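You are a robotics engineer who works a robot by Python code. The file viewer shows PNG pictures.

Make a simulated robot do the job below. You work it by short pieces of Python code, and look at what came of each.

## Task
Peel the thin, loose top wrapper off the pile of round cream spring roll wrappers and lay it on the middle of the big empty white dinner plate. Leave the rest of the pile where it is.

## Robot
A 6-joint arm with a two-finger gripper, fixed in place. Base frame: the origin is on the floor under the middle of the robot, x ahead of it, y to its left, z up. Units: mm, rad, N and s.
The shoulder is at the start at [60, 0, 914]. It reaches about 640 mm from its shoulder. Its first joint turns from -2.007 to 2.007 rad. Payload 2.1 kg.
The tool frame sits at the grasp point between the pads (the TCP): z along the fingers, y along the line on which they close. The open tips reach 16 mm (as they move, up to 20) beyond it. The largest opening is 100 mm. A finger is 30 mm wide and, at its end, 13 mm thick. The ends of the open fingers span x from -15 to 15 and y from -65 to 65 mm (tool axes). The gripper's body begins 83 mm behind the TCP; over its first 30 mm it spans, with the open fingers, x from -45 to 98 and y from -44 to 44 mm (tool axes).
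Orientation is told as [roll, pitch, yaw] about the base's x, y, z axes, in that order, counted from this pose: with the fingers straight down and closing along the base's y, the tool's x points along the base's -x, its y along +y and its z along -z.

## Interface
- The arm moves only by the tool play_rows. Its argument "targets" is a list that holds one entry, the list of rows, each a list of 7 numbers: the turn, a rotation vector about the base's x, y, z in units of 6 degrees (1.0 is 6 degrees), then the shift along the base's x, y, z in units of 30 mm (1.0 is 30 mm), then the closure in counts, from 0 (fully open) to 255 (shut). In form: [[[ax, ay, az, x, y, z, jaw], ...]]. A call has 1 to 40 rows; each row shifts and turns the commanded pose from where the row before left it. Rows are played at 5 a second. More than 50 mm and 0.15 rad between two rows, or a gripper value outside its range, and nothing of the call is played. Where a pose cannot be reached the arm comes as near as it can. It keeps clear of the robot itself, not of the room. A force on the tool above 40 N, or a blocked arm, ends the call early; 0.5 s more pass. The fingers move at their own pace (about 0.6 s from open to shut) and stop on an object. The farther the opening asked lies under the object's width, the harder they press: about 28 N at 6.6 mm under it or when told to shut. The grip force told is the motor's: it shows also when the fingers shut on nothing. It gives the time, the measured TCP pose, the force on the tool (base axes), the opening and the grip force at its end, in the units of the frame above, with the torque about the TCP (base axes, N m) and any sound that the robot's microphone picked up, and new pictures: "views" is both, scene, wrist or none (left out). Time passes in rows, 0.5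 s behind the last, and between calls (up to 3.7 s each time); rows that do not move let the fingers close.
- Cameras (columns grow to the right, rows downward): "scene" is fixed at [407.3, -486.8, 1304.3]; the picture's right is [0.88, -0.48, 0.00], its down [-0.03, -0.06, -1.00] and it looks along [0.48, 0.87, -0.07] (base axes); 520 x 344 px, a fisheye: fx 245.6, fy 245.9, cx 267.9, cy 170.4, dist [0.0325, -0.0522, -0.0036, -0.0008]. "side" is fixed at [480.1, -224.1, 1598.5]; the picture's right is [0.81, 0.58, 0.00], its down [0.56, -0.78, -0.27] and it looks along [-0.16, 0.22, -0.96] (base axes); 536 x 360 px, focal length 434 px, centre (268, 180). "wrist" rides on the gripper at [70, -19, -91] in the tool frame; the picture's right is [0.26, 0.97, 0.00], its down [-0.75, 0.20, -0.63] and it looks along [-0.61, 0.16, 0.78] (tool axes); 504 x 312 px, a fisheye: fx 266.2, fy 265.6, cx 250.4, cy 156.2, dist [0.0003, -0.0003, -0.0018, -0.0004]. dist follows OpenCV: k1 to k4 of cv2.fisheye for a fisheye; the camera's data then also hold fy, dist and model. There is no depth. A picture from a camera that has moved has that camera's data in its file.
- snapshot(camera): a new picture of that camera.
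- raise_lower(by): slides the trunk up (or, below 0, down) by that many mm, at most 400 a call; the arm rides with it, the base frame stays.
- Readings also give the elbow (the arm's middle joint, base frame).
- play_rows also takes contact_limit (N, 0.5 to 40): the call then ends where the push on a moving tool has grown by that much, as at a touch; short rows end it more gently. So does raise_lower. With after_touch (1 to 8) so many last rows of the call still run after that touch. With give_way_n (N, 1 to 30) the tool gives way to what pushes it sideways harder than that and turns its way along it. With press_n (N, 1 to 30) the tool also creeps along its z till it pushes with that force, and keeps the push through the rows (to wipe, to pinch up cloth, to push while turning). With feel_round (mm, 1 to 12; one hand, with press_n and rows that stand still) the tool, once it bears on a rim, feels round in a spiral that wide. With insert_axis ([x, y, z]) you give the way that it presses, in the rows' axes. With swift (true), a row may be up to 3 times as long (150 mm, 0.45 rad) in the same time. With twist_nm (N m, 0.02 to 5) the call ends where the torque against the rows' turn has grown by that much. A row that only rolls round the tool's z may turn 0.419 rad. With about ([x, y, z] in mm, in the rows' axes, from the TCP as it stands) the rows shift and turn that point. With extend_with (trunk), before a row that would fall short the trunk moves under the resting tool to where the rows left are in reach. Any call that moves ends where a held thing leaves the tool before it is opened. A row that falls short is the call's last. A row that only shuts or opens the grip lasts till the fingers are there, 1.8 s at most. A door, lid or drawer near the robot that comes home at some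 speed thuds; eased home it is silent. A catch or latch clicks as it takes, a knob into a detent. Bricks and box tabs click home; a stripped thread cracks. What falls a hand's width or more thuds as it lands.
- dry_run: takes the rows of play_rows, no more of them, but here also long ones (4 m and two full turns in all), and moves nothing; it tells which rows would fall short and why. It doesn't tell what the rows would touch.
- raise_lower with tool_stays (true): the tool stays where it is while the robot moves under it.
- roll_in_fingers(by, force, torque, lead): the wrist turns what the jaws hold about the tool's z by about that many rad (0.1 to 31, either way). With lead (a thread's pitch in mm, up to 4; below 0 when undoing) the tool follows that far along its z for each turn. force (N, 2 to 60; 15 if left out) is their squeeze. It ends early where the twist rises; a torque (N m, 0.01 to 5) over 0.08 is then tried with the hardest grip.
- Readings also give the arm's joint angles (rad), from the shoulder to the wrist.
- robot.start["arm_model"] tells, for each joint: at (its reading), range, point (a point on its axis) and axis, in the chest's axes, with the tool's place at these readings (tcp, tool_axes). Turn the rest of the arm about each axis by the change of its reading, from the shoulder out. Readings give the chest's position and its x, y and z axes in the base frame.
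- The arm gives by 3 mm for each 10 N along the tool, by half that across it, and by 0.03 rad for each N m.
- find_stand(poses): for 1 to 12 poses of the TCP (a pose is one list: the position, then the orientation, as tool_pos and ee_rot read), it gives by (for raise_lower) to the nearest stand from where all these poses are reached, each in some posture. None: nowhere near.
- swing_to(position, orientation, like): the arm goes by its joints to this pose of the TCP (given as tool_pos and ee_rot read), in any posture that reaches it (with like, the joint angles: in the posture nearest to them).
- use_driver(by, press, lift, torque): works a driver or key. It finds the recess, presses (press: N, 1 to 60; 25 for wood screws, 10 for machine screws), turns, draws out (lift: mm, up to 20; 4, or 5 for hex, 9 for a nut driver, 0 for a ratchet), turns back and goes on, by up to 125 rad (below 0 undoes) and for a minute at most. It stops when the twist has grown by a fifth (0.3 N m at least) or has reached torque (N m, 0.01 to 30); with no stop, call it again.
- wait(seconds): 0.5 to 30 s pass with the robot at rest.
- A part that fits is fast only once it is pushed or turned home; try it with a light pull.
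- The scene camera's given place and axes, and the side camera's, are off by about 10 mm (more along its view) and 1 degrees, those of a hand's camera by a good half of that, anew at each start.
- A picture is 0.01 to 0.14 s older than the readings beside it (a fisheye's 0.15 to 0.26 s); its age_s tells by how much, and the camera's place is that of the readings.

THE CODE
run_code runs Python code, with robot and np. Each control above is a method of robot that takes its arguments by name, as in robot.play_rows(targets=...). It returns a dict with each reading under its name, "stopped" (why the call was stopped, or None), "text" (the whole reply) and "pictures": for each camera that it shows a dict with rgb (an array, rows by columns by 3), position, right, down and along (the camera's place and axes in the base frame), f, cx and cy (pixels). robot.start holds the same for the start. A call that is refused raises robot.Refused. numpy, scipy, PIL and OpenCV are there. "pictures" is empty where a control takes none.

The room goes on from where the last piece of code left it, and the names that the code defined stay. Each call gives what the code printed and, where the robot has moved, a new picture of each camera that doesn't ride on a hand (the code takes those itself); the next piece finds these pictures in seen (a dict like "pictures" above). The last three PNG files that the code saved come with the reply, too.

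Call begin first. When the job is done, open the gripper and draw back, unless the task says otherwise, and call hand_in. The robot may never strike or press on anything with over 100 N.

Request:
begin()

```text
The code runs in /workdir/runs/start0.
time: 0.0
tool_pos: [272.6, -70.2, 1015.0]
ee_rot: [0.0, 0.001, -0.001]
contact_force: [-0.3, -0.4, -0.3]
moment: [0.0, 0.01, 0.01]
finger_gap: 100.0
finger_force: 0.2
joint angles: [0.318, 0.099, 0.0, 1.065, 0.0, 1.976, -0.318]
elbow: [111.0, -16.7, 1126.0]
trunk travel left (down, up): [-549.0, 441.0]
chest position: [-0.2, 0.0, 914.5]
chest axes: [[1.0, -0.0002, 0.0], [0.0002, 1.0, -0.0001], [0.0, 0.0001, 1.0]]
at 0 s; pictures: scene, side
```

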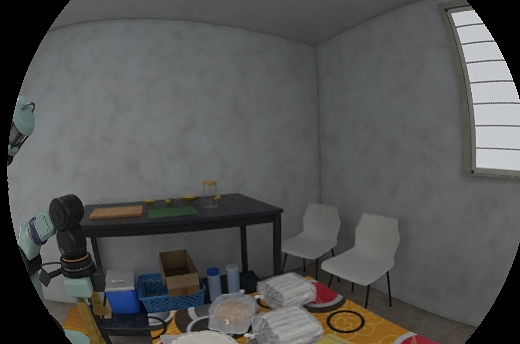

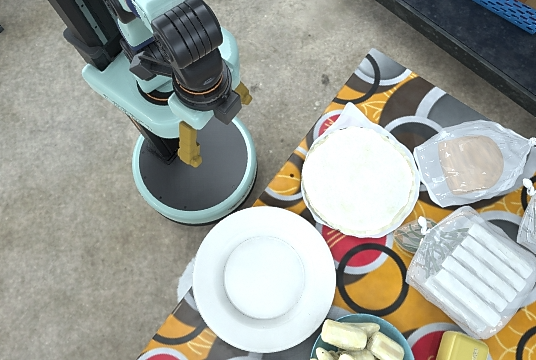

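```python
import numpy as np, cv2
from PIL import Image
print({k:v for k,v in robot.start.items() if k not in('pictures',)})
for k,p in robot.start['pictures'].items():
    print(k,{a:b for a,b in p.items() if a!='rgb'})
def save(p,name,s=2,crop=None):
    im=p['rgb'] if isinstance(p,dict) else p
    if crop: im=im[crop[1]:crop[3],crop[0]:crop[2]]
    Image.fromarray(im).resize((im.shape[1]*s,im.shape[0]*s),Image.LANCZOS).save(name)
r=robot.snapshot(camera='wrist')
print(r.keys())
p=r['pictures']['wrist']
print({a:b for a,b in p.items() if a!='rgb'})
save(p,'w.png')
save(robot.start['pictures']['side'],'s.png',3)
```

```text
{'stopped': None, 'text': 'time: 0.0\ntool_pos: [272.6, -70.2, 1015.0]\nee_rot: [0.0, 0.001, -0.001]\ncontact_force: [-0.3, -0.4, -0.3]\nmoment: [0.0, 0.01, 0.01]\nfinger_gap: 100.0\nfinger_force: 0.2\njoint angles: [0.318, 0.099, 0.0, 1.065, 0.0, 1.976, -0.318]\nelbow: [111.0, -16.7, 1126.0]\ntrunk travel left (down, up): [-549.0, 441.0]\nchest position: [-0.2, 0.0, 914.5]\nchest axes: [[1.0, -0.0002, 0.0], [0.0002, 1.0, -0.0001], [0.0, 0.0001, 1.0]]', 'time': 0.0, 'tool_pos': [272.6, -70.2, 1015.0], 'ee_rot': [0.0, 0.001, -0.001], 'contact_force': [-0.3, -0.4, -0.3], 'moment': [0.0, 0.01, 0.01], 'finger_gap': 100.0, 'finger_force': 0.2, 'joint angles': [0.318, 0.099, 0.0, 1.065, 0.0, 1.976, -0.318], 'elbow': [111.0, -16.7, 1126.0], 'trunk travel left (down, up)': [-549.0, 441.0], 'chest position': [-0.2, 0.0, 914.5], 'chest axes': [[1.0, -0.0002, 0.0], [0.0002, 1.0, -0.0001], [0.0, 0.0001, 1.0]], 'arm_model': {'at': [0.31835, 0.10036, 0.0, 1.06552, -0.00017, 1.97571, -0.31817], 'range': [[-1.95477, 1.95477], [-0.31416, 2.70526], [0.0, 0.0], [0.03491, 2.56563], [-2.86234, 2.86234], [-2.00713, 2.00713], [-3.00197, 3.00197]], 'point': [[60.0, -0.1, -100.0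], [60.0, -0.1, 0.0], [66.2, -2.2, 65.2], [109.1, -16.3, 214.3], [154.2, -31.2, 267.3], [273.9, -70.6, 321.3], [273.9, -70.6, 251.3]], 'axis': [[0.0, 0.0001, -1.0], [0.313, 0.9497, 0.0001], [0.0, 0.0, 0.0], [0.313, 0.9497, 0.0001], [0.8729, -0.2878, 0.394], [0.3131, 0.9497, 0.0], [0.0, 0.0, -1.0]], 'slides': [False, False, False, False, False, False, False], 'tcp': [273.9, -70.6, 101.3], 'tool_axes': [[-1.0, 0.0003, 0.0], [0.0003, 1.0, 0.0], [0.0, 0.0, -1.0]]}}
scene {'position': array([ 407.3, -486.8, 1304.3]), 'right': array([ 0.8761, -0.4821,  0.    ]), 'down': array([-0.0338, -0.0614, -0.9975]), 'along': array([ 0.4809,  0.874 , -0.07  ]), 'f': 245.6, 'cx': 267.9, 'cy': 170.4, 'fy': 245.9, 'dist': array([ 0.0325, -0.0522, -0.0036, -0.0008]), 'model': 'fisheye', 'age_s': 0.194}
wrist {'position': array([ 204. ,  -88.7, 1105.1]), 'right': array([-2.583e-01,  9.661e-01, -4.000e-04]), 'down': array([0.7509, 0.2011, 0.6291]), 'along': array([ 0.6078,  0.1621, -0.7774]), 'f': 266.2, 'cx': 250.4, 'cy': 156.2, 'fy': 265.6, 'dist': array([ 0.0003, -0.0003, -0.0018, -0.0004]), 'model': 'fisheye', 'age_s': 0.241}
side {'position': array([ 480.1, -224.1, 1598.5]), 'right': array([0.8142, 0.5806, 0.    ]), 'down': array([ 0.5593, -0.7843, -0.2683]), 'along': array([-0.1558,  0.2185, -0.9633]), 'f': 434.3, 'cx': 268.0, 'cy': 180.0, 'age_s': 0.037}
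dict_keys(['stopped', 'text', 'taken', 'pictures'])
{'position': array([ 204. ,  -88.7, 1105.1]), 'right': array([-2.583e-01,  9.661e-01, -4.000e-04]), 'down': array([0.7509, 0.2011, 0.6291]), 'along': array([ 0.6078,  0.1621, -0.7774]), 'f': 266.2, 'cx': 250.4, 'cy': 156.2, 'fy': 265.6, 'dist': array([ 0.0003, -0.0003, -0.0018, -0.0004]), 'model': 'fisheye', 'age_s': 0.241}
at 0 s; pictures: w.png, s.png
```

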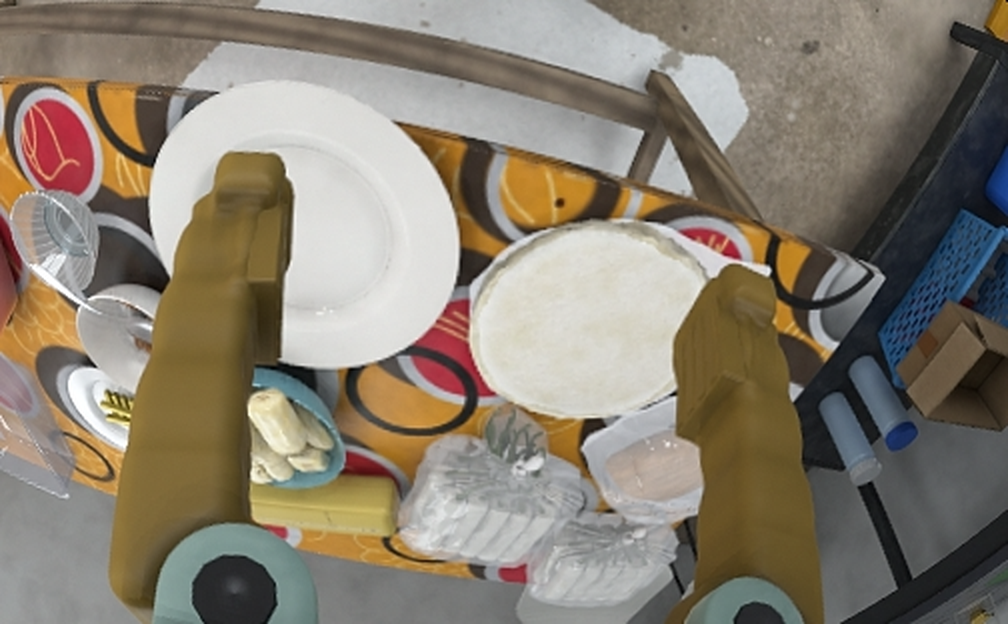

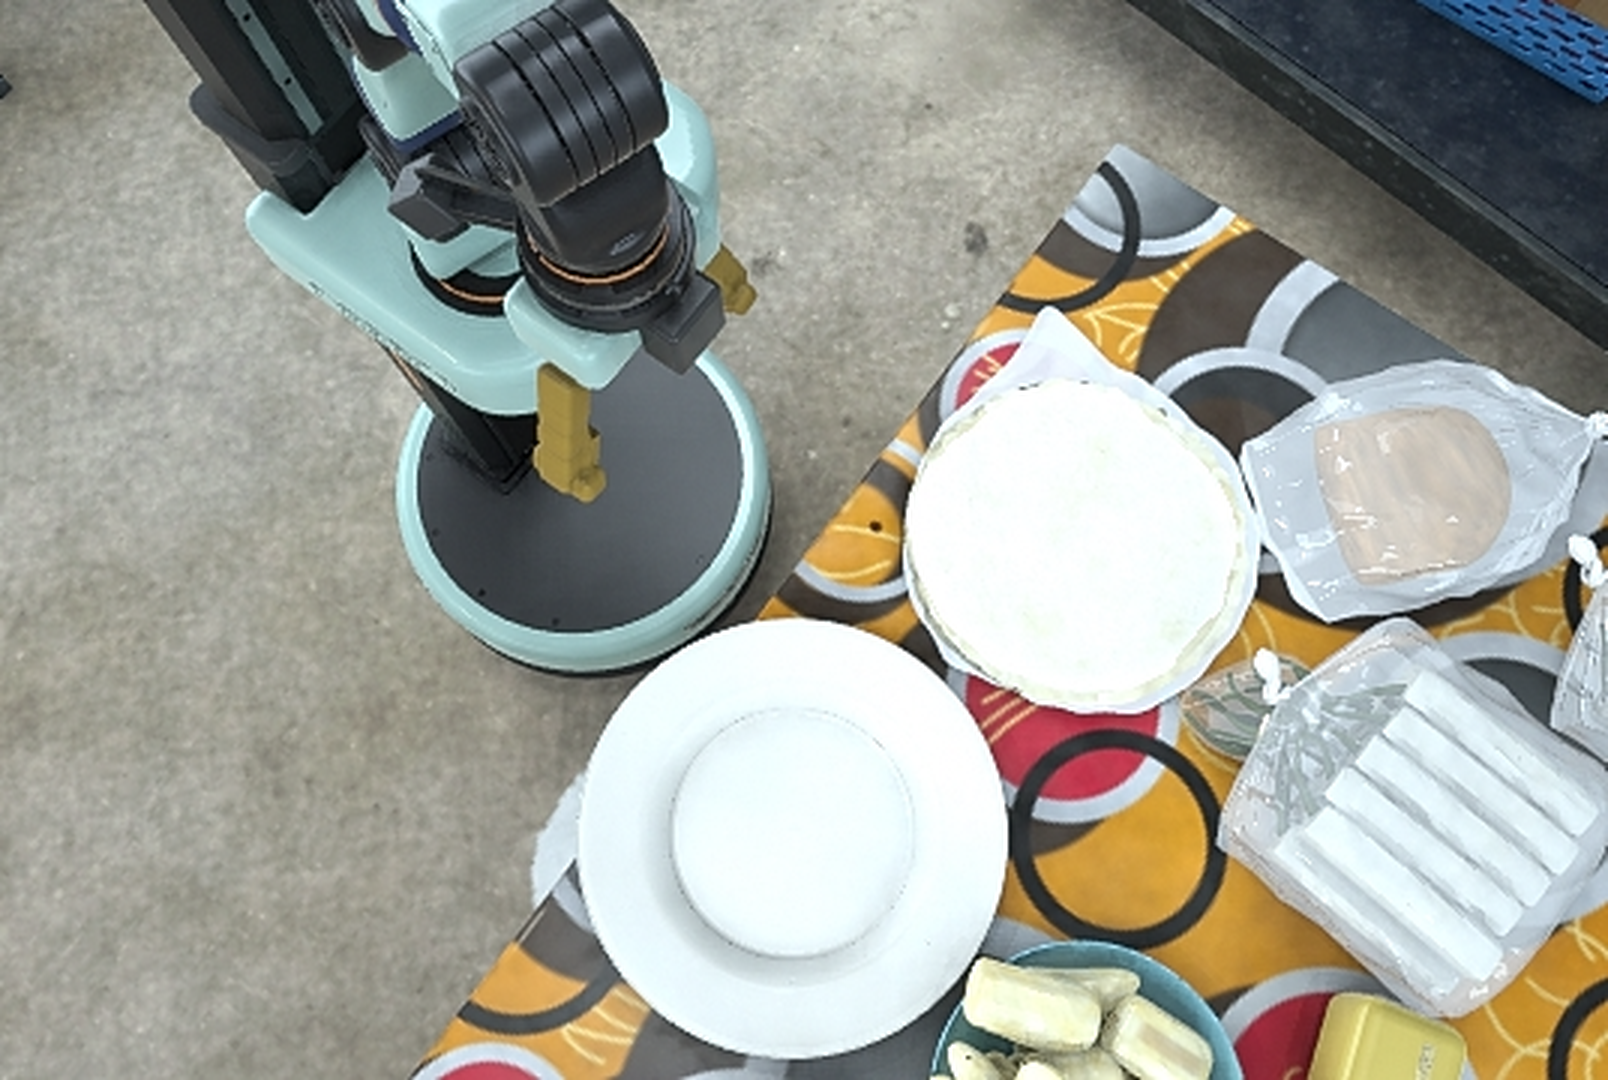

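```python
from scipy.spatial.transform import Rotation as Rot
def ray(p,u,v):
    if p.get('model')=='fisheye':
        K=np.array([[p['f'],0,p['cx']],[0,p['fy'],p['cy']],[0,0,1.]])
        xd=(u-p['cx'])/p['f']; yd=(v-p['cy'])/p['fy']
        td=np.hypot(xd,yd); k=p['dist']; t=td
        for _ in range(20):
            t=td/(1+k[0]*t**2+k[1]*t**4+k[2]*t**6+k[3]*t**8)
        s=np.sin(t)/max(td,1e-9)
        d=np.array([xd*s,yd*s,np.cos(t)])
    else:
        d=np.array([(u-p['cx'])/p['f'],(v-p['cy'])/p['f'],1.])
    w=d[0]*np.array(p['right'])+d[1]*np.array(p['down'])+d[2]*np.array(p['along'])
    return np.array(p['position'],float),w/np.linalg.norm(w)
def proj(p,X):
    X=np.atleast_2d(np.array(X,float))-p['position']
    c=np.stack([X@p['right'],X@p['down'],X@p['along']],1)
    if p.get('model')=='fisheye':
        r=np.hypot(c[:,0],c[:,1]); t=np.arctan2(r,c[:,2]); k=p['dist']
        td=t*(1+k[0]*t**2+k[1]*t**4+k[2]*t**6+k[3]*t**8)
        return np.stack([p['cx']+p['f']*td*c[:,0]/np.maximum(r,1e-9),p['cy']+p['fy']*td*c[:,1]/np.maximum(r,1e-9)],1)
    return np.stack([p['cx']+p['f']*c[:,0]/c[:,2],p['cy']+p['f']*c[:,1]/c[:,2]],1)
def onz(p,u,v,z):
    o,d=ray(p,u,v); return o+d*(z-o[2])/d[2]
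def tri(*obs):
    A=np.zeros((3,3));b=np.zeros(3);R=[]
    for p,u,v in obs:
        o,d=ray(p,u,v); M=np.eye(3)-np.outer(d,d); A+=M;b+=M@o;R.append((o,M))
    X=np.linalg.solve(A,b)
    return X.round(1),[round(float(np.linalg.norm(M@(X-o))),1) for o,M in R]
W0=p; S0=robot.start['pictures']['side']
print('dot',tri((W0,560/2,202/2),(S0,876/3,526/3)))
print('corner',tri((W0,878/2,265/2),(S0,1117/3,145/3)))
print('papercorner',tri((W0,769/2,267/2),(S0,1049/3,307/3)))
print('ring',tri((W0,412/2,390/2),(S0,1117/3,838/3)))
print('pile',tri((W0,592/2,322/2),(S0,1075/3,540/3)))
print('plate',tri((W0,305/2,226/2),(S0,793/3,833/3)))
```

```text
dot (array([375. ,   6.7, 734.6]), [2.1, 2.1])
corner (array([349.3, 381.5, 698.3]), [2.5, 2.5])
papercorner (array([382.8, 220.6, 725.3]), [1.6, 1.6])
ring (array([622.1, -73. , 730.4]), [0.2, 0.2])
pile (array([492.7,  81.1, 722.3]), [3.2, 3.2])
plate (array([ 448.6, -193. ,  731.4]), [0.5, 0.5])
at 0 s; pictures: none, as the robot has not moved
```

```python
R0=np.array([[-1,0,0],[0,1,0],[0,0,-1.]])
def Rof(e): return Rot.from_euler('xyz',e).as_matrix()@R0
st={'pos':np.array(robot.start['tool_pos']),'rot':np.array(robot.start['ee_rot']),'jaw':0}
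def upd(r):
    st['pos']=np.array(r['tool_pos']); st['rot']=np.array(r['ee_rot']); st['last']=r
def brief(r):
    print('t',r['time'],'pos',r['tool_pos'],'rot',r['ee_rot'],'F',r['contact_force'],'M',r['moment'],'gap',r['finger_gap'],'ff',r['finger_force'],'stop',r['stopped'])
def mkrows(pos=None,rot=None,jaw=None,step=30,astep=0.1,n=None):
    pos=st['pos'] if pos is None else np.array(pos,float)
    d=pos-st['pos']
    rv=np.zeros(3) if rot is None else (Rot.from_euler('xyz',rot)*Rot.from_euler('xyz',st['rot']).inv()).as_rotvec()
    if n is None: n=int(max(1,np.ceil(np.linalg.norm(d)/step),np.ceil(np.linalg.norm(rv)/astep)))
    j=st['jaw'] if jaw is None else jaw
    return [[*(rv/n/np.radians(6)),*(d/n/30),j] for _ in range(n)]
def play(rows,**kw):
    rows=[[float(x) for x in r] for r in rows]
    r=robot.play_rows(targets=[rows],**kw); upd(r); st['jaw']=rows[-1][6]; brief(r); return r
def go(pos=None,rot=None,jaw=None,step=30,astep=0.1,n=None,hold=0,**kw):
    rows=mkrows(pos,rot,jaw,step,astep,n)
    rows+= [[0]*6+[rows[-1][6]]]*hold
    return play(rows,**kw)
def snap(c='wrist'):
    return robot.snapshot(camera=c)['pictures'][c]
r=go([400,80,900],[0,0,0],hold=2)
print(r['text'])
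W1=snap(); save(W1,'w.png',3)
```

```text
t 2.2 pos [400.0, 79.5, 898.6] rot [-0.001, 0.003, -0.001] F [0.2, -0.4, -0.5] M [-0.01, -0.01, -0.01] gap 100.0 ff 0.0 stop None
time: 2.2
tool_pos: [400.0, 79.5, 898.6]
ee_rot: [-0.001, 0.003, -0.001]
contact_force: [0.2, -0.4, -0.5]
mean force: [0.33, -0.1, 0.04]
moment: [-0.01, -0.01, -0.01]
finger_gap: 100.0
finger_force: 0.0
joint angles: [-0.23, 0.62, 0.0, 0.874, -0.002, 1.649, 0.23]
elbow: [205.3, 33.4, 1072.8]
joints allow a turn about the tool's z of: [2.618, -3.142]
trunk travel left (down, up): [-549.0, 441.0]
chest position: [-0.4, -0.1, 914.5]
chest axes: [[1.0, 0.0, 0.0003], [0.0, 1.0, 0.0001], [-0.0003, -0.0001, 1.0]]
at 2 s; pictures: scene, side, w.png
```

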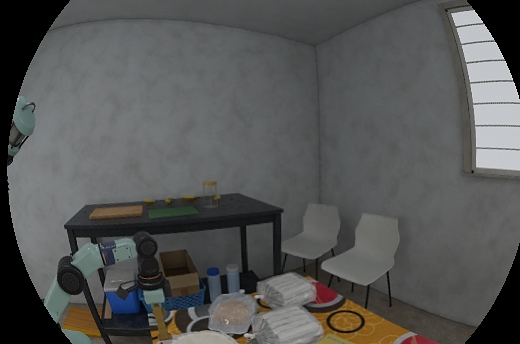

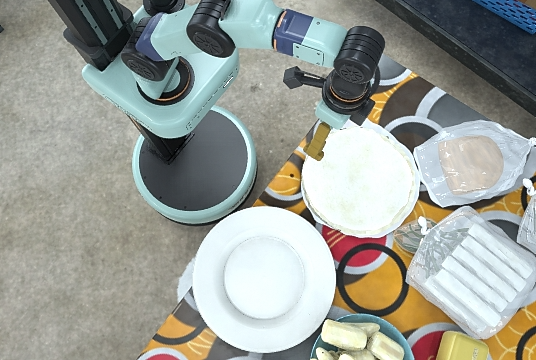

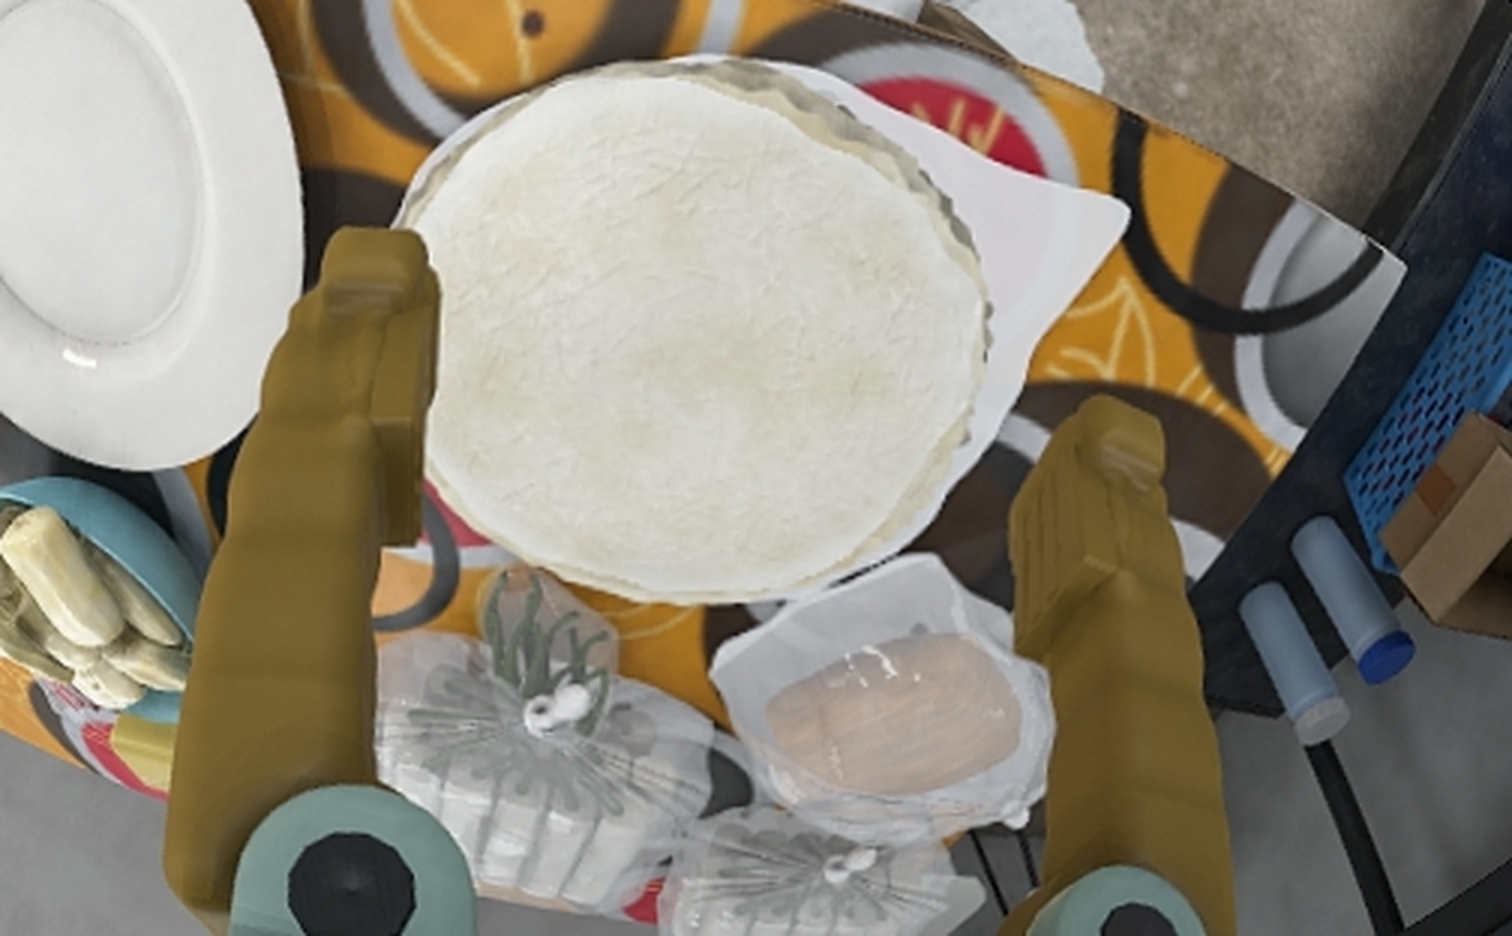

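```python
print('dot',tri((W0,560/2,202/2),(W1,533/3,22/3)),tri((S0,876/3,526/3),(W1,533/3,22/3)))
print('papercorner',tri((W0,769/2,267/2),(W1,1128/3,205/3)),tri((S0,1049/3,307/3),(W1,1128/3,205/3)))
print('corner',tri((W0,878/2,265/2),(W1,1405/3,265/3)),tri((S0,1117/3,145/3),(W1,1405/3,265/3)))
r=go([370,60,815],[0,0,0],hold=2)
W2=snap(); save(W2,'w2.png',3)
r=go([480,60,815],[0,0,0],hold=2)
W3=snap(); save(W3,'w3.png',3)
```

```text
dot (array([374.4,   4.1, 735.6]), [0.2, 0.2]) (array([374.7,   6.2, 741.9]), [1.4, 1.4])
papercorner (array([380.5, 216.6, 729.7]), [1.4, 1.4]) (array([381.6, 224.7, 719.4]), [0.5, 0.5])
corner (array([347.7, 374.1, 713.1]), [8.4, 8.4]) (array([349.7, 363.7, 731. ]), [3.0, 3.0])
t 3.6 pos [370.6, 59.6, 817.4] rot [0.0, 0.001, -0.001] F [0.7, 0.5, -0.7] M [0.01, 0.0, 0.03] gap 100.0 ff 0.0 stop None
t 5.0 pos [463.6, 59.8, 813.9] rot [0.004, -0.006, 0.002] F [-0.2, 0.0, -1.6] M [-0.02, -0.02, -0.03] gap 100.0 ff 0.0 stop None
at 5 s; pictures: scene, side, w2.png, w3.png
```

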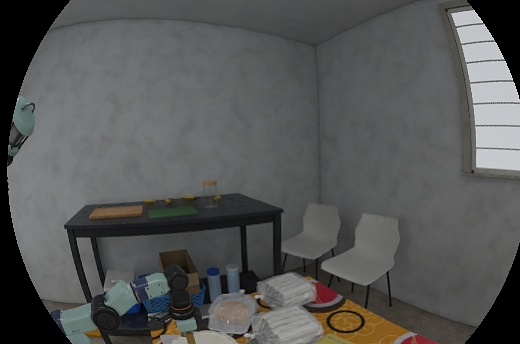

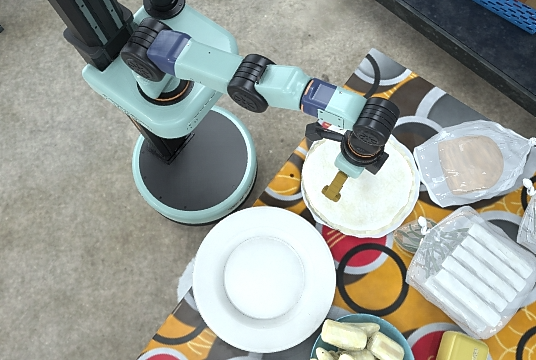

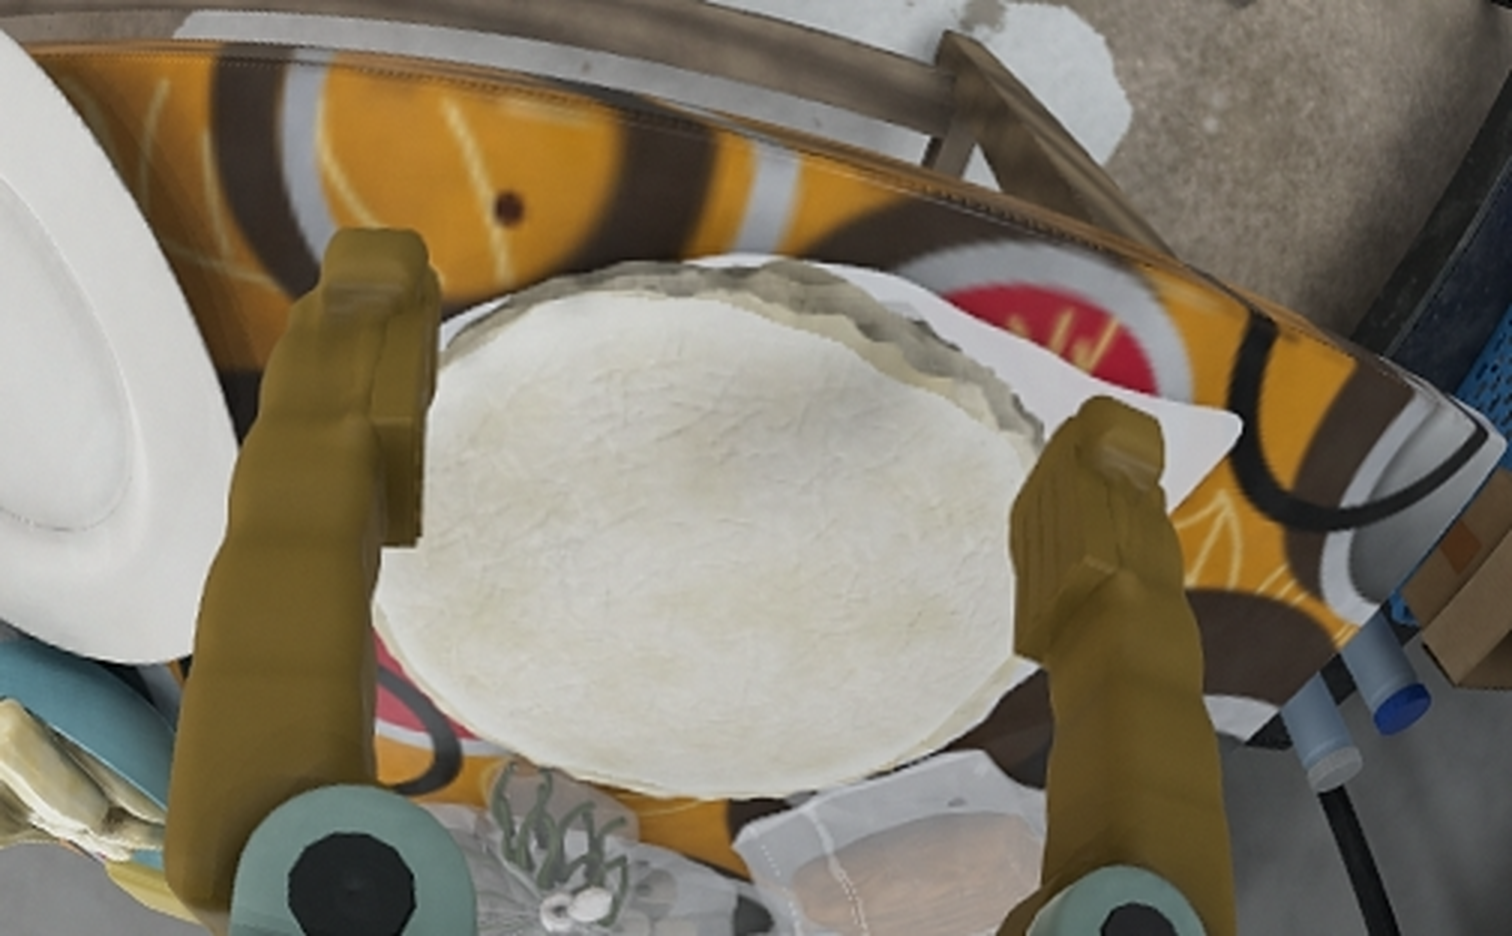

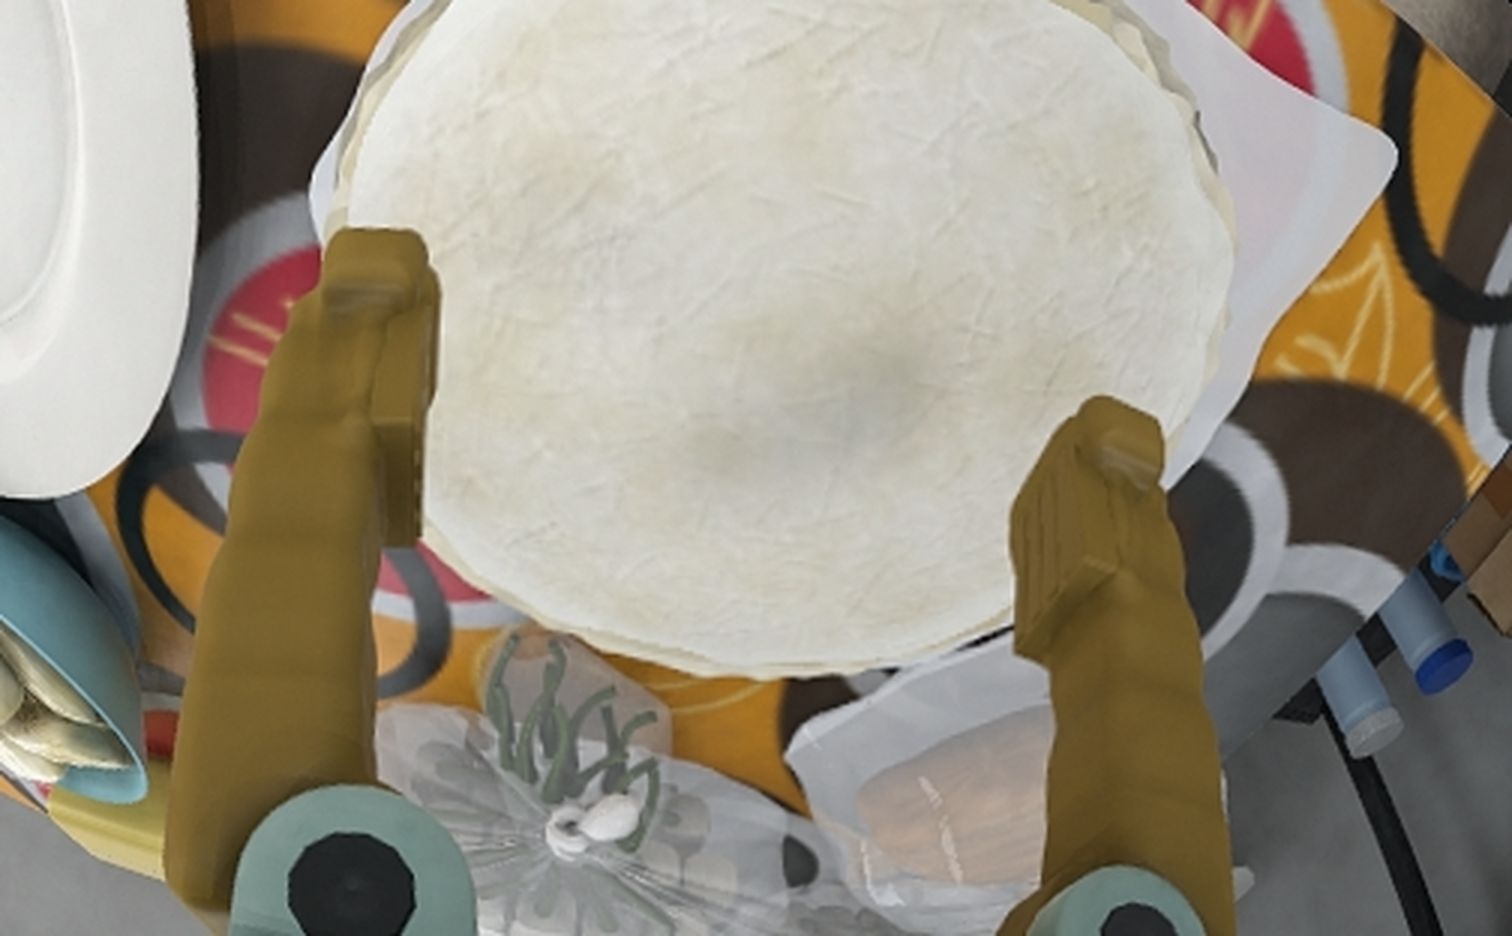

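```python
print(r['text'])
print(W3['position'],W3['age_s'])
def ortho(p,z,x0,x1,y0,y1,res=0.5):
    xs=np.arange(x1,x0,-res); ys=np.arange(y1,y0,-res)
    X,Y=np.meshgrid(xs,ys,indexing='ij')
    uv=proj(p,np.stack([X.ravel(),Y.ravel(),np.full(X.size,z)],1)).astype(np.float32)
    return cv2.remap(p['rgb'],uv[:,0].reshape(X.shape),uv[:,1].reshape(X.shape),cv2.INTER_CUBIC)
def hp(im):
    g=im.astype(np.float32).mean(2); return cv2.GaussianBlur(g,(0,0),1.5)-cv2.GaussianBlur(g,(0,0),12)
for name,(A,B) in {'12':(W1,W2),'13':(W1,W3),'23':(W2,W3)}.items():
    out=[]
    for z in range(730,775,2):
        a=hp(ortho(A,z,440,530,40,130));b=hp(ortho(B,z,440,530,40,130))
        out.append((round(float(np.corrcoef(a.ravel(),b.ravel())[0,1]),2),z))
    print(name,sorted(out)[::-1][:4])
print('dot',tri((W0,560/2,202/2),(W1,533/3,22/3),(W2,509/3,208/3)))
print('paper',tri((W1,1128/3,205/3),(W2,1241/3,422/3),(W3,1396/3,148/3)))
```

```text
time: 5.0
tool_pos: [463.6, 59.8, 813.9]
ee_rot: [0.004, -0.006, 0.002]
contact_force: [-0.2, 0.0, -1.6]
moment: [-0.02, -0.02, -0.03]
finger_gap: 100.0
finger_force: 0.0
joint angles: [-0.147, 1.154, 0.0, 0.264, 0.002, 1.717, 0.147]
elbow: [269.7, 30.2, 972.3]
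out of reach, approached as far as the arm can: row 4 (row 4: the arm is stretched; short by 17.0 mm and 0.0 rad)
joints allow a turn about the tool's z of: [2.793, -3.142]
trunk travel left (down, up): [-549.0, 441.0]
chest position: [0.4, 0.7, 912.7]
chest axes: [[1.0, 0.0, -0.0001], [0.0, 1.0, -0.0001], [0.0001, 0.0001, 1.0]]
[392.6  42.2 903.9] 0.233
12 [(0.75, 748), (0.74, 746), (0.56, 750), (0.55, 744)]
13 [(0.4, 748), (0.4, 746), (0.39, 744), (0.36, 750)]
23 [(0.56, 750), (0.52, 752), (0.43, 748), (0.37, 754)]
dot (array([374.4,   4.2, 735.3]), [0.1, 0.3, 0.2])
paper (array([377.9, 212.9, 737.4]), [0.6, 0.6, 1.1])
at 5 s; pictures: none, as the robot has not moved
```

```python
def grid(im,x0,x1,y0,y1,res,stp=50):
    im=im.copy()
    for x in range(int(np.ceil(x0/stp)*stp),int(x1),stp):
        r_=int((x1-x)/res); cv2.line(im,(0,r_),(im.shape[1],r_),(0,0,255),1); cv2.putText(im,str(x),(2,r_-2),0,0.45,(255,0,0),1)
    for y in range(int(np.ceil(y0/stp)*stp),int(y1),stp):
        c=int((y1-y)/res); cv2.line(im,(c,0),(c,im.shape[0]),(0,0,255),1); cv2.putText(im,str(y),(c+2,12),0,0.45,(255,0,0),1)
    return im
def og(p,z,box,res=0.4): return grid(ortho(p,z,*box,res),*box,res)
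box=(340,630,-70,230)
Image.fromarray(np.hstack([og(W1,748,box),og(W2,748,box)])).save('o1.png')
box=(280,640,-370,230)
Image.fromarray(og(W0,748,box,0.5)).save('o2.png')
Image.fromarray(og(S0,748,box,0.5)).save('o3.png')
```

```text
at 5 s; pictures: o1.png, o2.png, o3.png
```

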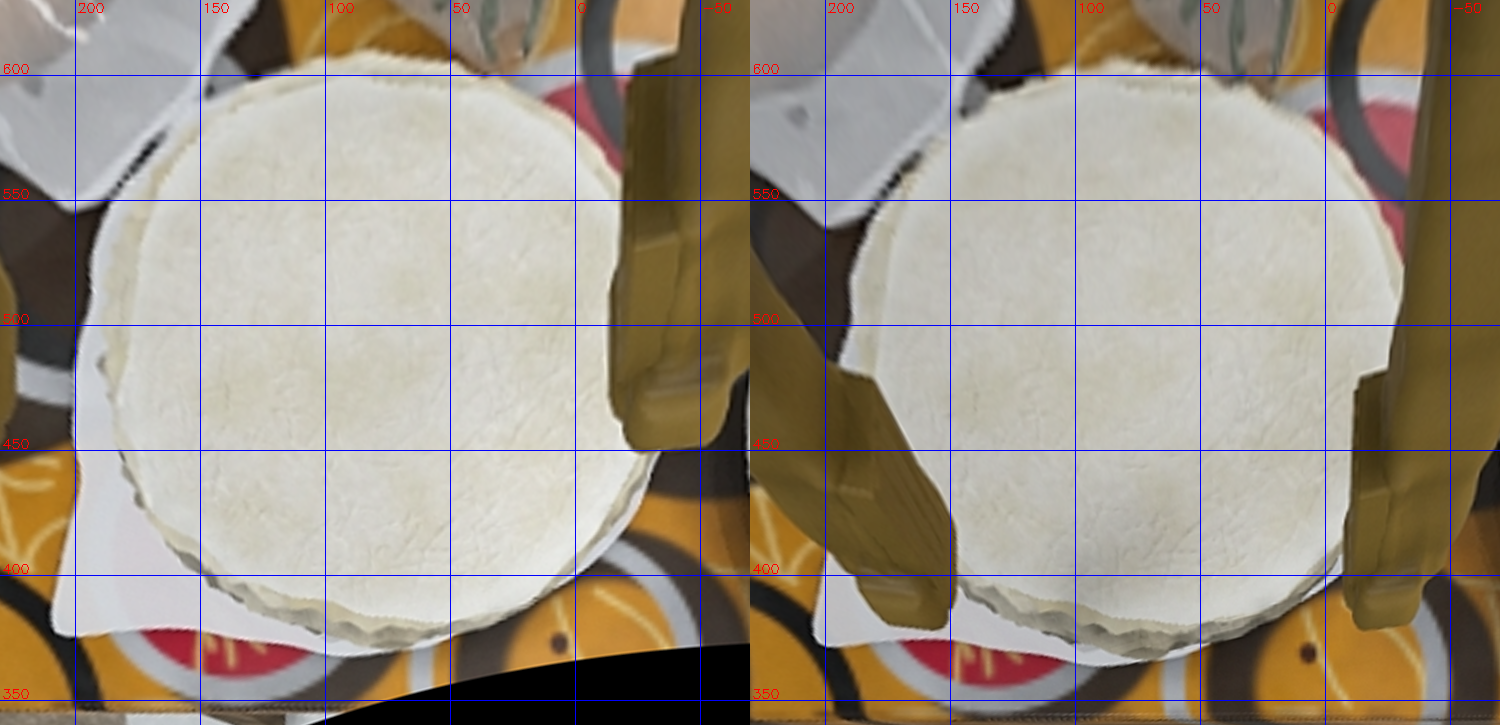

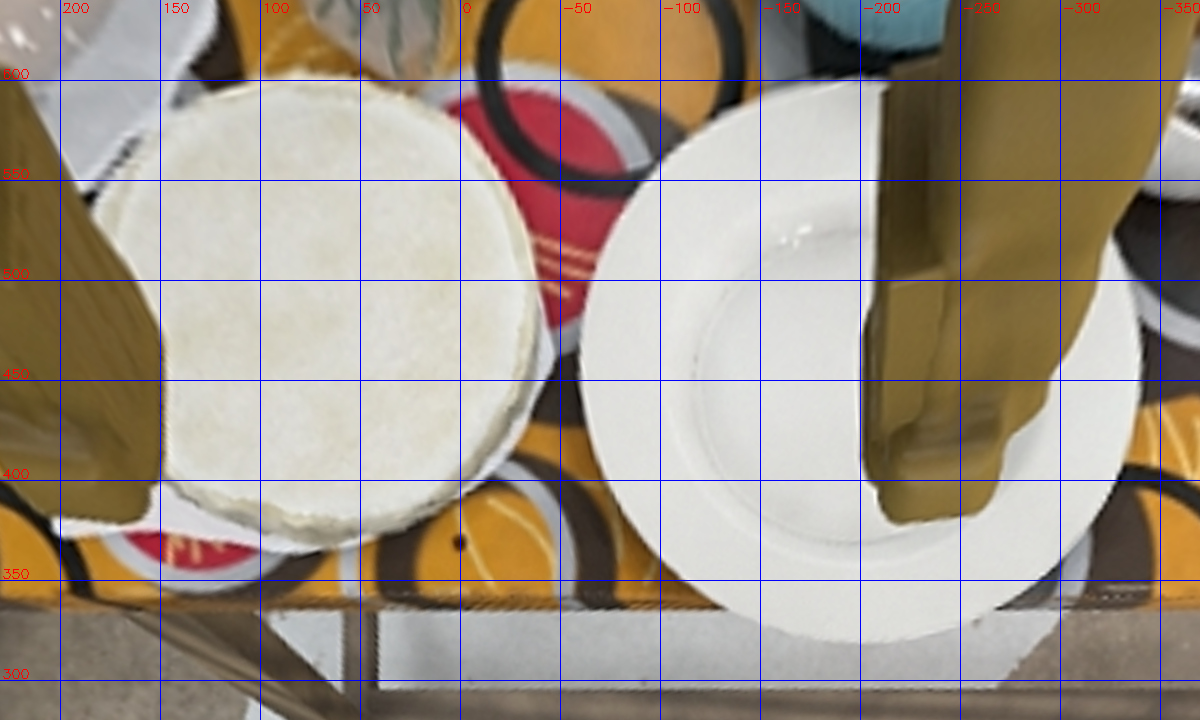

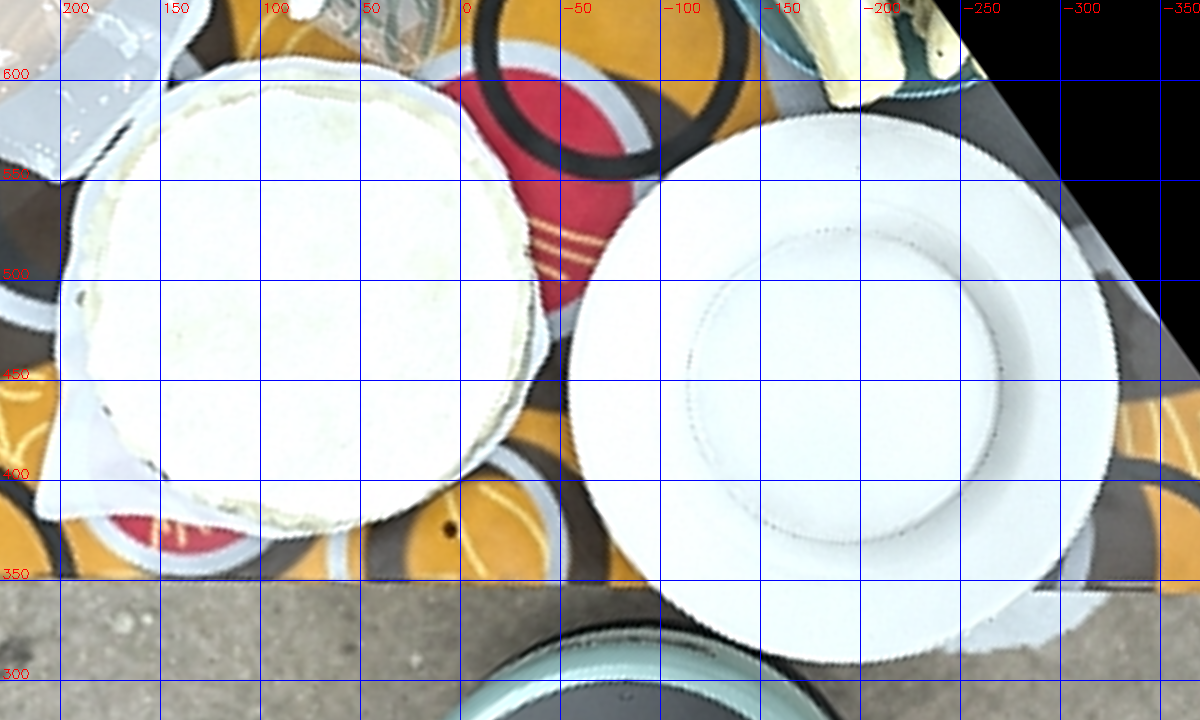

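```python
r=robot.raise_lower(by=140); upd(r); brief(r)
r=go([340,-190,930],[0,0,0],hold=2); 
W4=snap(); save(W4,'w4.png',3)
r=go([330,-150,830],[0,0,-0.3],hold=2); 
W5=snap(); save(W5,'w5.png',3)
print(r['text'])
```

```text
t 7.1 pos [463.5, 61.0, 953.8] rot [0.002, -0.006, 0.002] F [0.7, -0.1, -0.2] M [0.01, 0.02, -0.02] gap 100.0 ff 0.0 stop None
t 10.2 pos [339.0, -190.3, 930.9] rot [0.0, -0.001, -0.002] F [0.1, 1.0, 0.2] M [-0.03, -0.03, 0.05] gap 100.0 ff 0.0 stop None
t 11.6 pos [330.9, -151.7, 829.6] rot [0.002, 0.001, -0.297] F [-0.5, -0.8, 0.9] M [-0.02, -0.03, 0.0] gap 100.0 ff 0.0 stop None
time: 11.6
tool_pos: [330.9, -151.7, 829.6]
ee_rot: [0.002, 0.001, -0.297]
contact_force: [-0.5, -0.8, 0.9]
mean force: [0.05, 0.08, -1.17]
moment: [-0.02, -0.03, 0.0]
finger_gap: 100.0
finger_force: 0.0
joint angles: [0.51, 0.738, 0.0, 1.782, 0.003, 0.623, -0.215]
elbow: [207.5, -85.1, 1197.3]
joints allow a turn about the tool's z of: [3.142, -2.793]
trunk travel left (down, up): [-689.0, 301.0]
chest position: [0.1, 0.4, 1054.4]
chest axes: [[1.0, 0.0, 0.0002], [0.0, 1.0, 0.0], [-0.0002, 0.0, 1.0]]
at 12 s; pictures: scene, side, w4.png, w5.png
```

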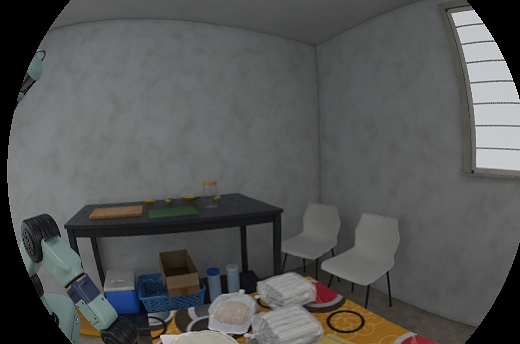

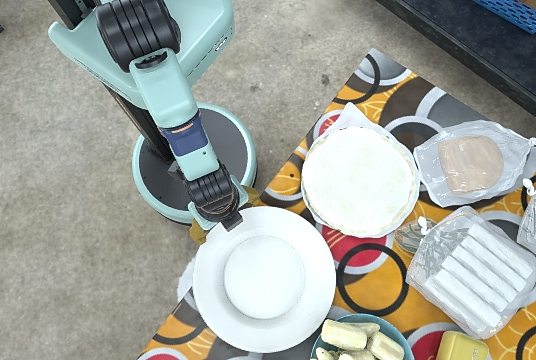

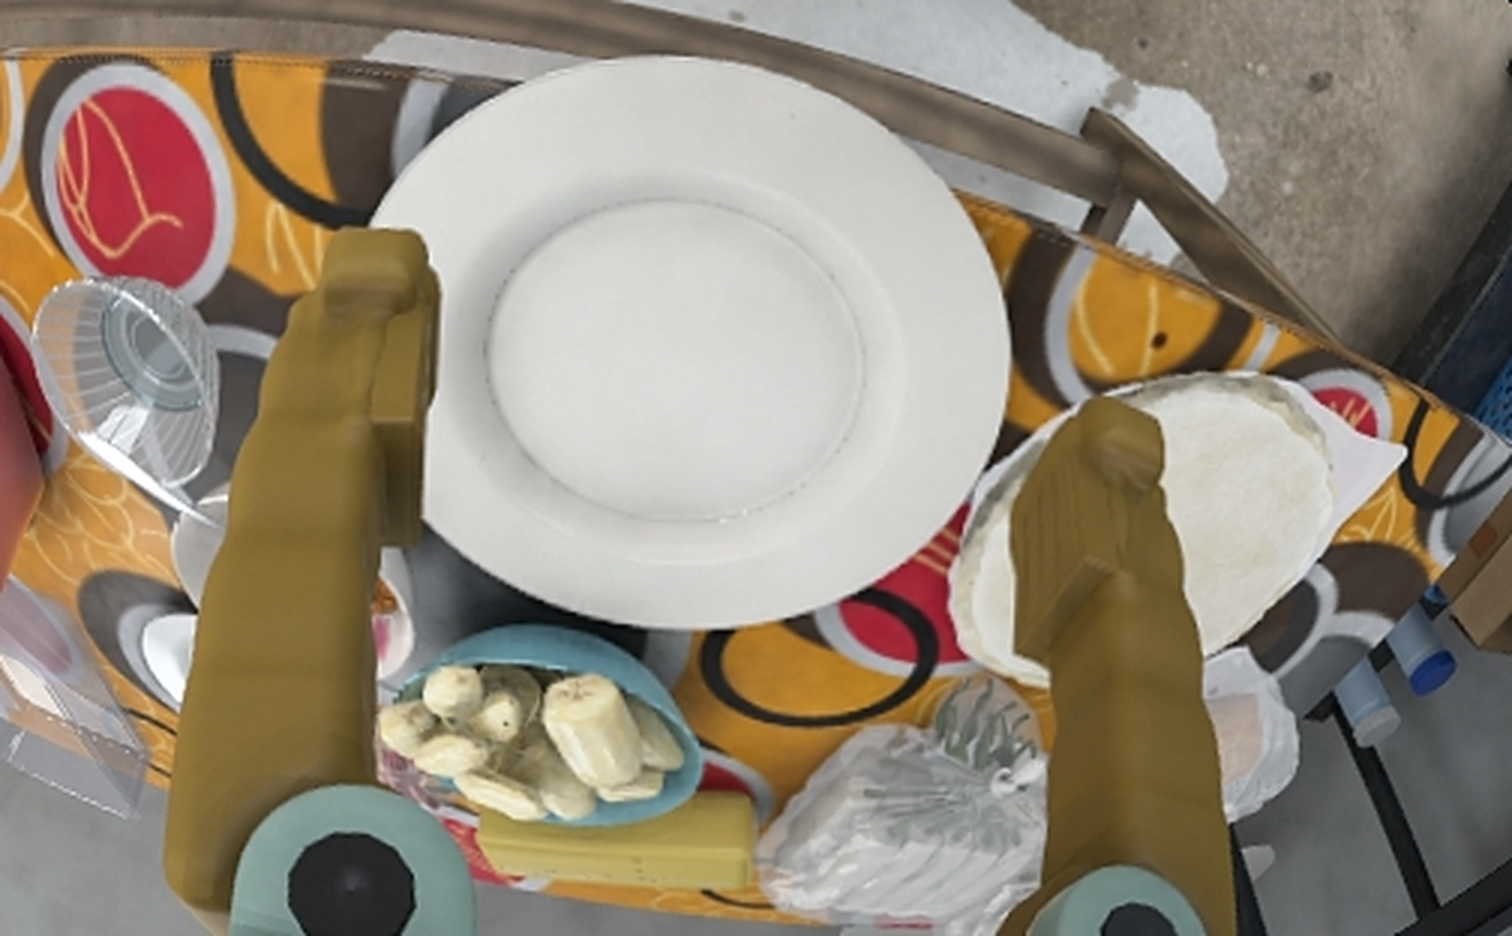

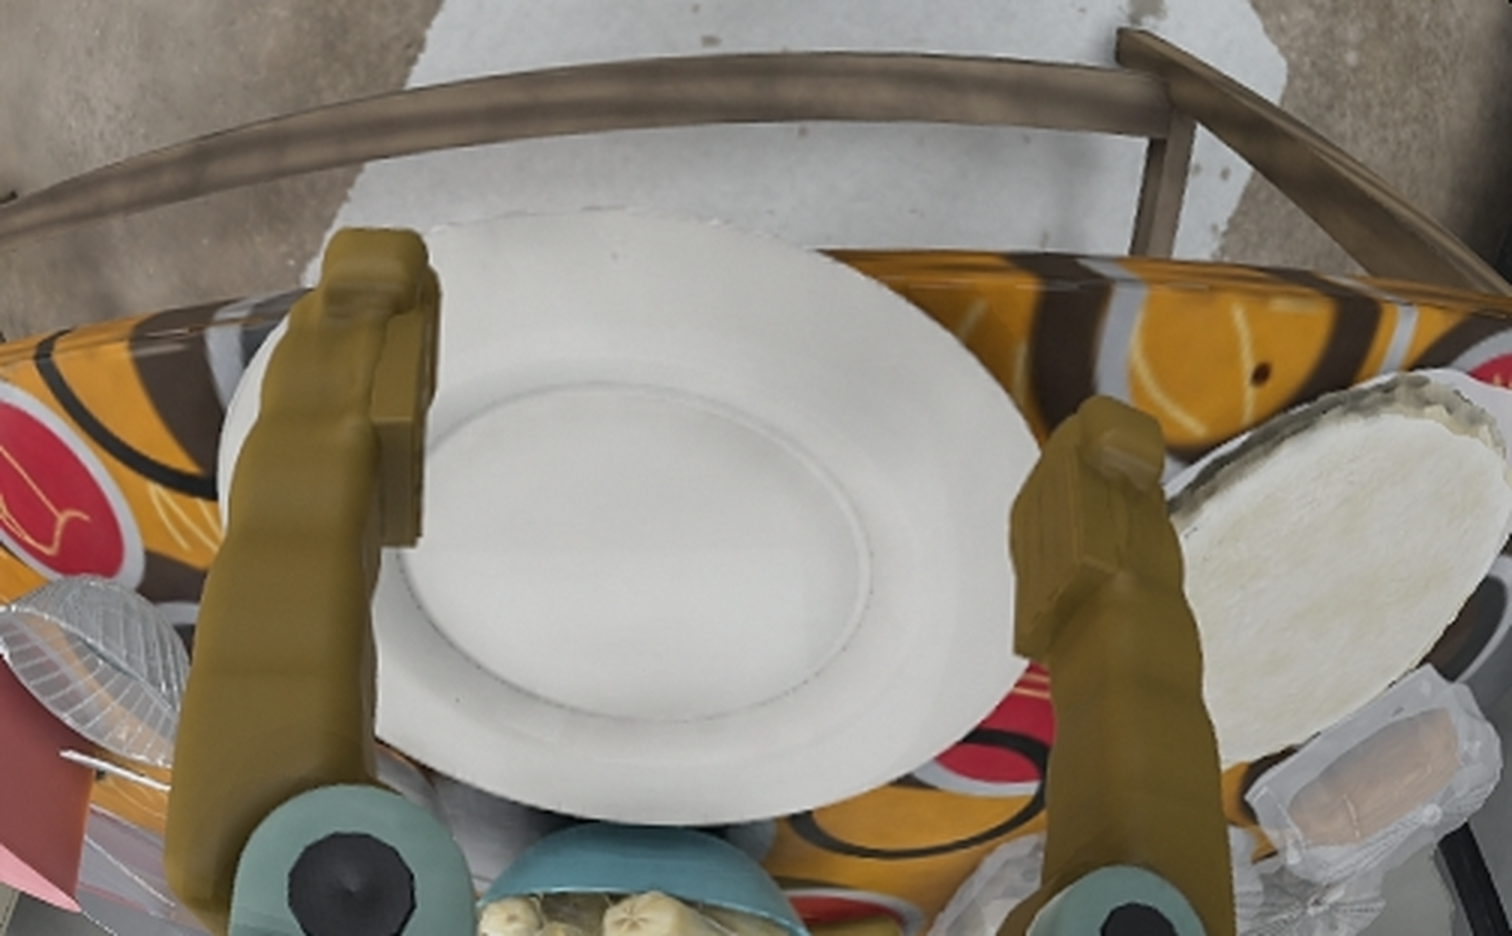

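```python
from scipy.optimize import least_squares
def fitc(obs,x0):
    def f(q):
        return [np.linalg.norm(onz(p,u/s,v/s,q[2])[:2]-q[:2])-q[3] for p,s,pts in obs for u,v in pts]
    s=least_squares(f,x0); return s.x.round(1),np.abs(s.fun).max().round(1)
rim=[(W4,3,[(660,56),(500,103),(375,222),(850,103),(975,232),(1009,360),(975,490),(850,594),(680,629),(530,596),(430,528)]),
     (W5,3,[(600,208),(820,252),(950,332),(1035,440),(1000,700),(850,797),(680,825),(500,795),(385,743),(219,470)]),
     (W0,2,[(300,81),(150,195),(459,250),(335,368),(400,126),(200,103)])]
print('rim',fitc(rim,[450,-195,760,135]))
fl=[(W4,3,[(670,199),(487,355),(864,365),(680,521),(540,248),(810,255),(810,478),(545,474)]),
    (W5,3,[(600,382),(872,565),(660,721),(400,560),(460,425),(780,432),(800,688),(480,667)])]
print('floor',fitc(fl,[450,-195,740,80]))
def dry(seq):
    s0=dict(st); rows=[]
    for pos,rot in seq:
        rows+=mkrows(pos,rot,n=1); st['pos']=np.array(pos,float); st['rot']=np.array(rot,float)
    st.update(s0)
    r=robot.dry_run(targets=[[[float(x) for x in q] for q in rows]]); print(r['text'])
dry([([400,70,830],[0,0,np.pi/2]),([410,70,765],[0,0,np.pi/2])])
dry([([400,70,830],[0,0,-np.pi/2]),([410,70,765],[0,0,-np.pi/2])])
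```

```text
rim (array([ 451.3, -194.4,  763. ,  135.9]), np.float64(2.8))
floor (array([ 453. , -194.8,  741.8,   80.1]), np.float64(2.0))
every row is in reach
every row is in reach
at 12 s; pictures: scene, side
```

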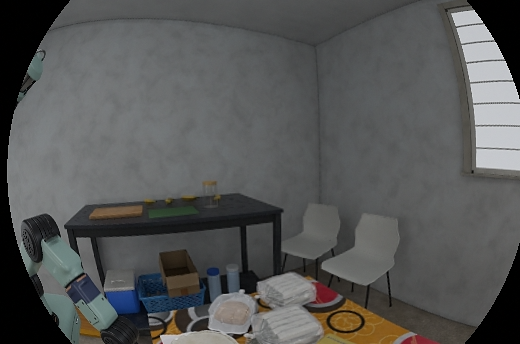

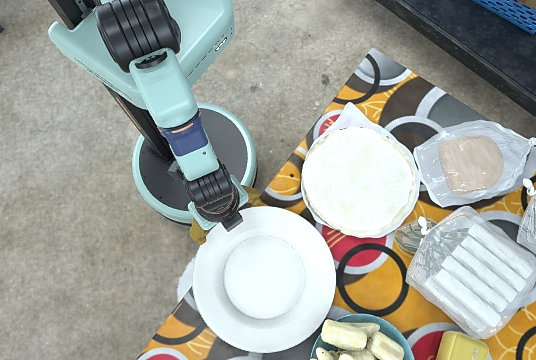

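```python
r=go([380,-60,850],[0,0,-0.9])
r=go([410,62,800],[0,0,-np.pi/2+0.1],jaw=165,hold=4)
print(r['text'])
W6=snap(); save(W6,'w.png',3)
box=(340,630,-70,230)
Image.fromarray(og(W6,748,box)).save('o1.png')
```

```text
t 13.3 pos [381.1, -59.2, 850.1] rot [-0.005, -0.001, -0.905] F [0.0, 0.7, 0.9] M [-0.05, 0.02, 0.02] gap 100.0 ff 0.2 stop None
t 15.4 pos [408.9, 62.1, 800.6] rot [0.003, 0.0, -1.463] F [0.8, -1.0, -0.8] M [0.02, 0.0, 0.0] gap 35.5 ff 0.1 stop None
time: 15.4
tool_pos: [408.9, 62.1, 800.6]
ee_rot: [0.003, 0.0, -1.463]
contact_force: [0.8, -1.0, -0.8]
mean force: [0.2, 0.38, -0.33]
moment: [0.02, 0.0, 0.0]
finger_gap: 35.5
finger_force: 0.1
joint angles: [-0.176, 0.981, 0.0, 1.436, 0.003, 0.723, 1.635]
elbow: [258.1, 37.4, 1151.0]
joints allow a turn about the tool's z of: [1.222, -4.538]
trunk travel left (down, up): [-689.0, 301.0]
chest position: [0.4, 0.7, 1054.4]
chest axes: [[1.0, 0.0, -0.0001], [0.0, 1.0, -0.0003], [0.0001, 0.0003, 1.0]]
at 15 s; pictures: scene, side, w.png, o1.png
```

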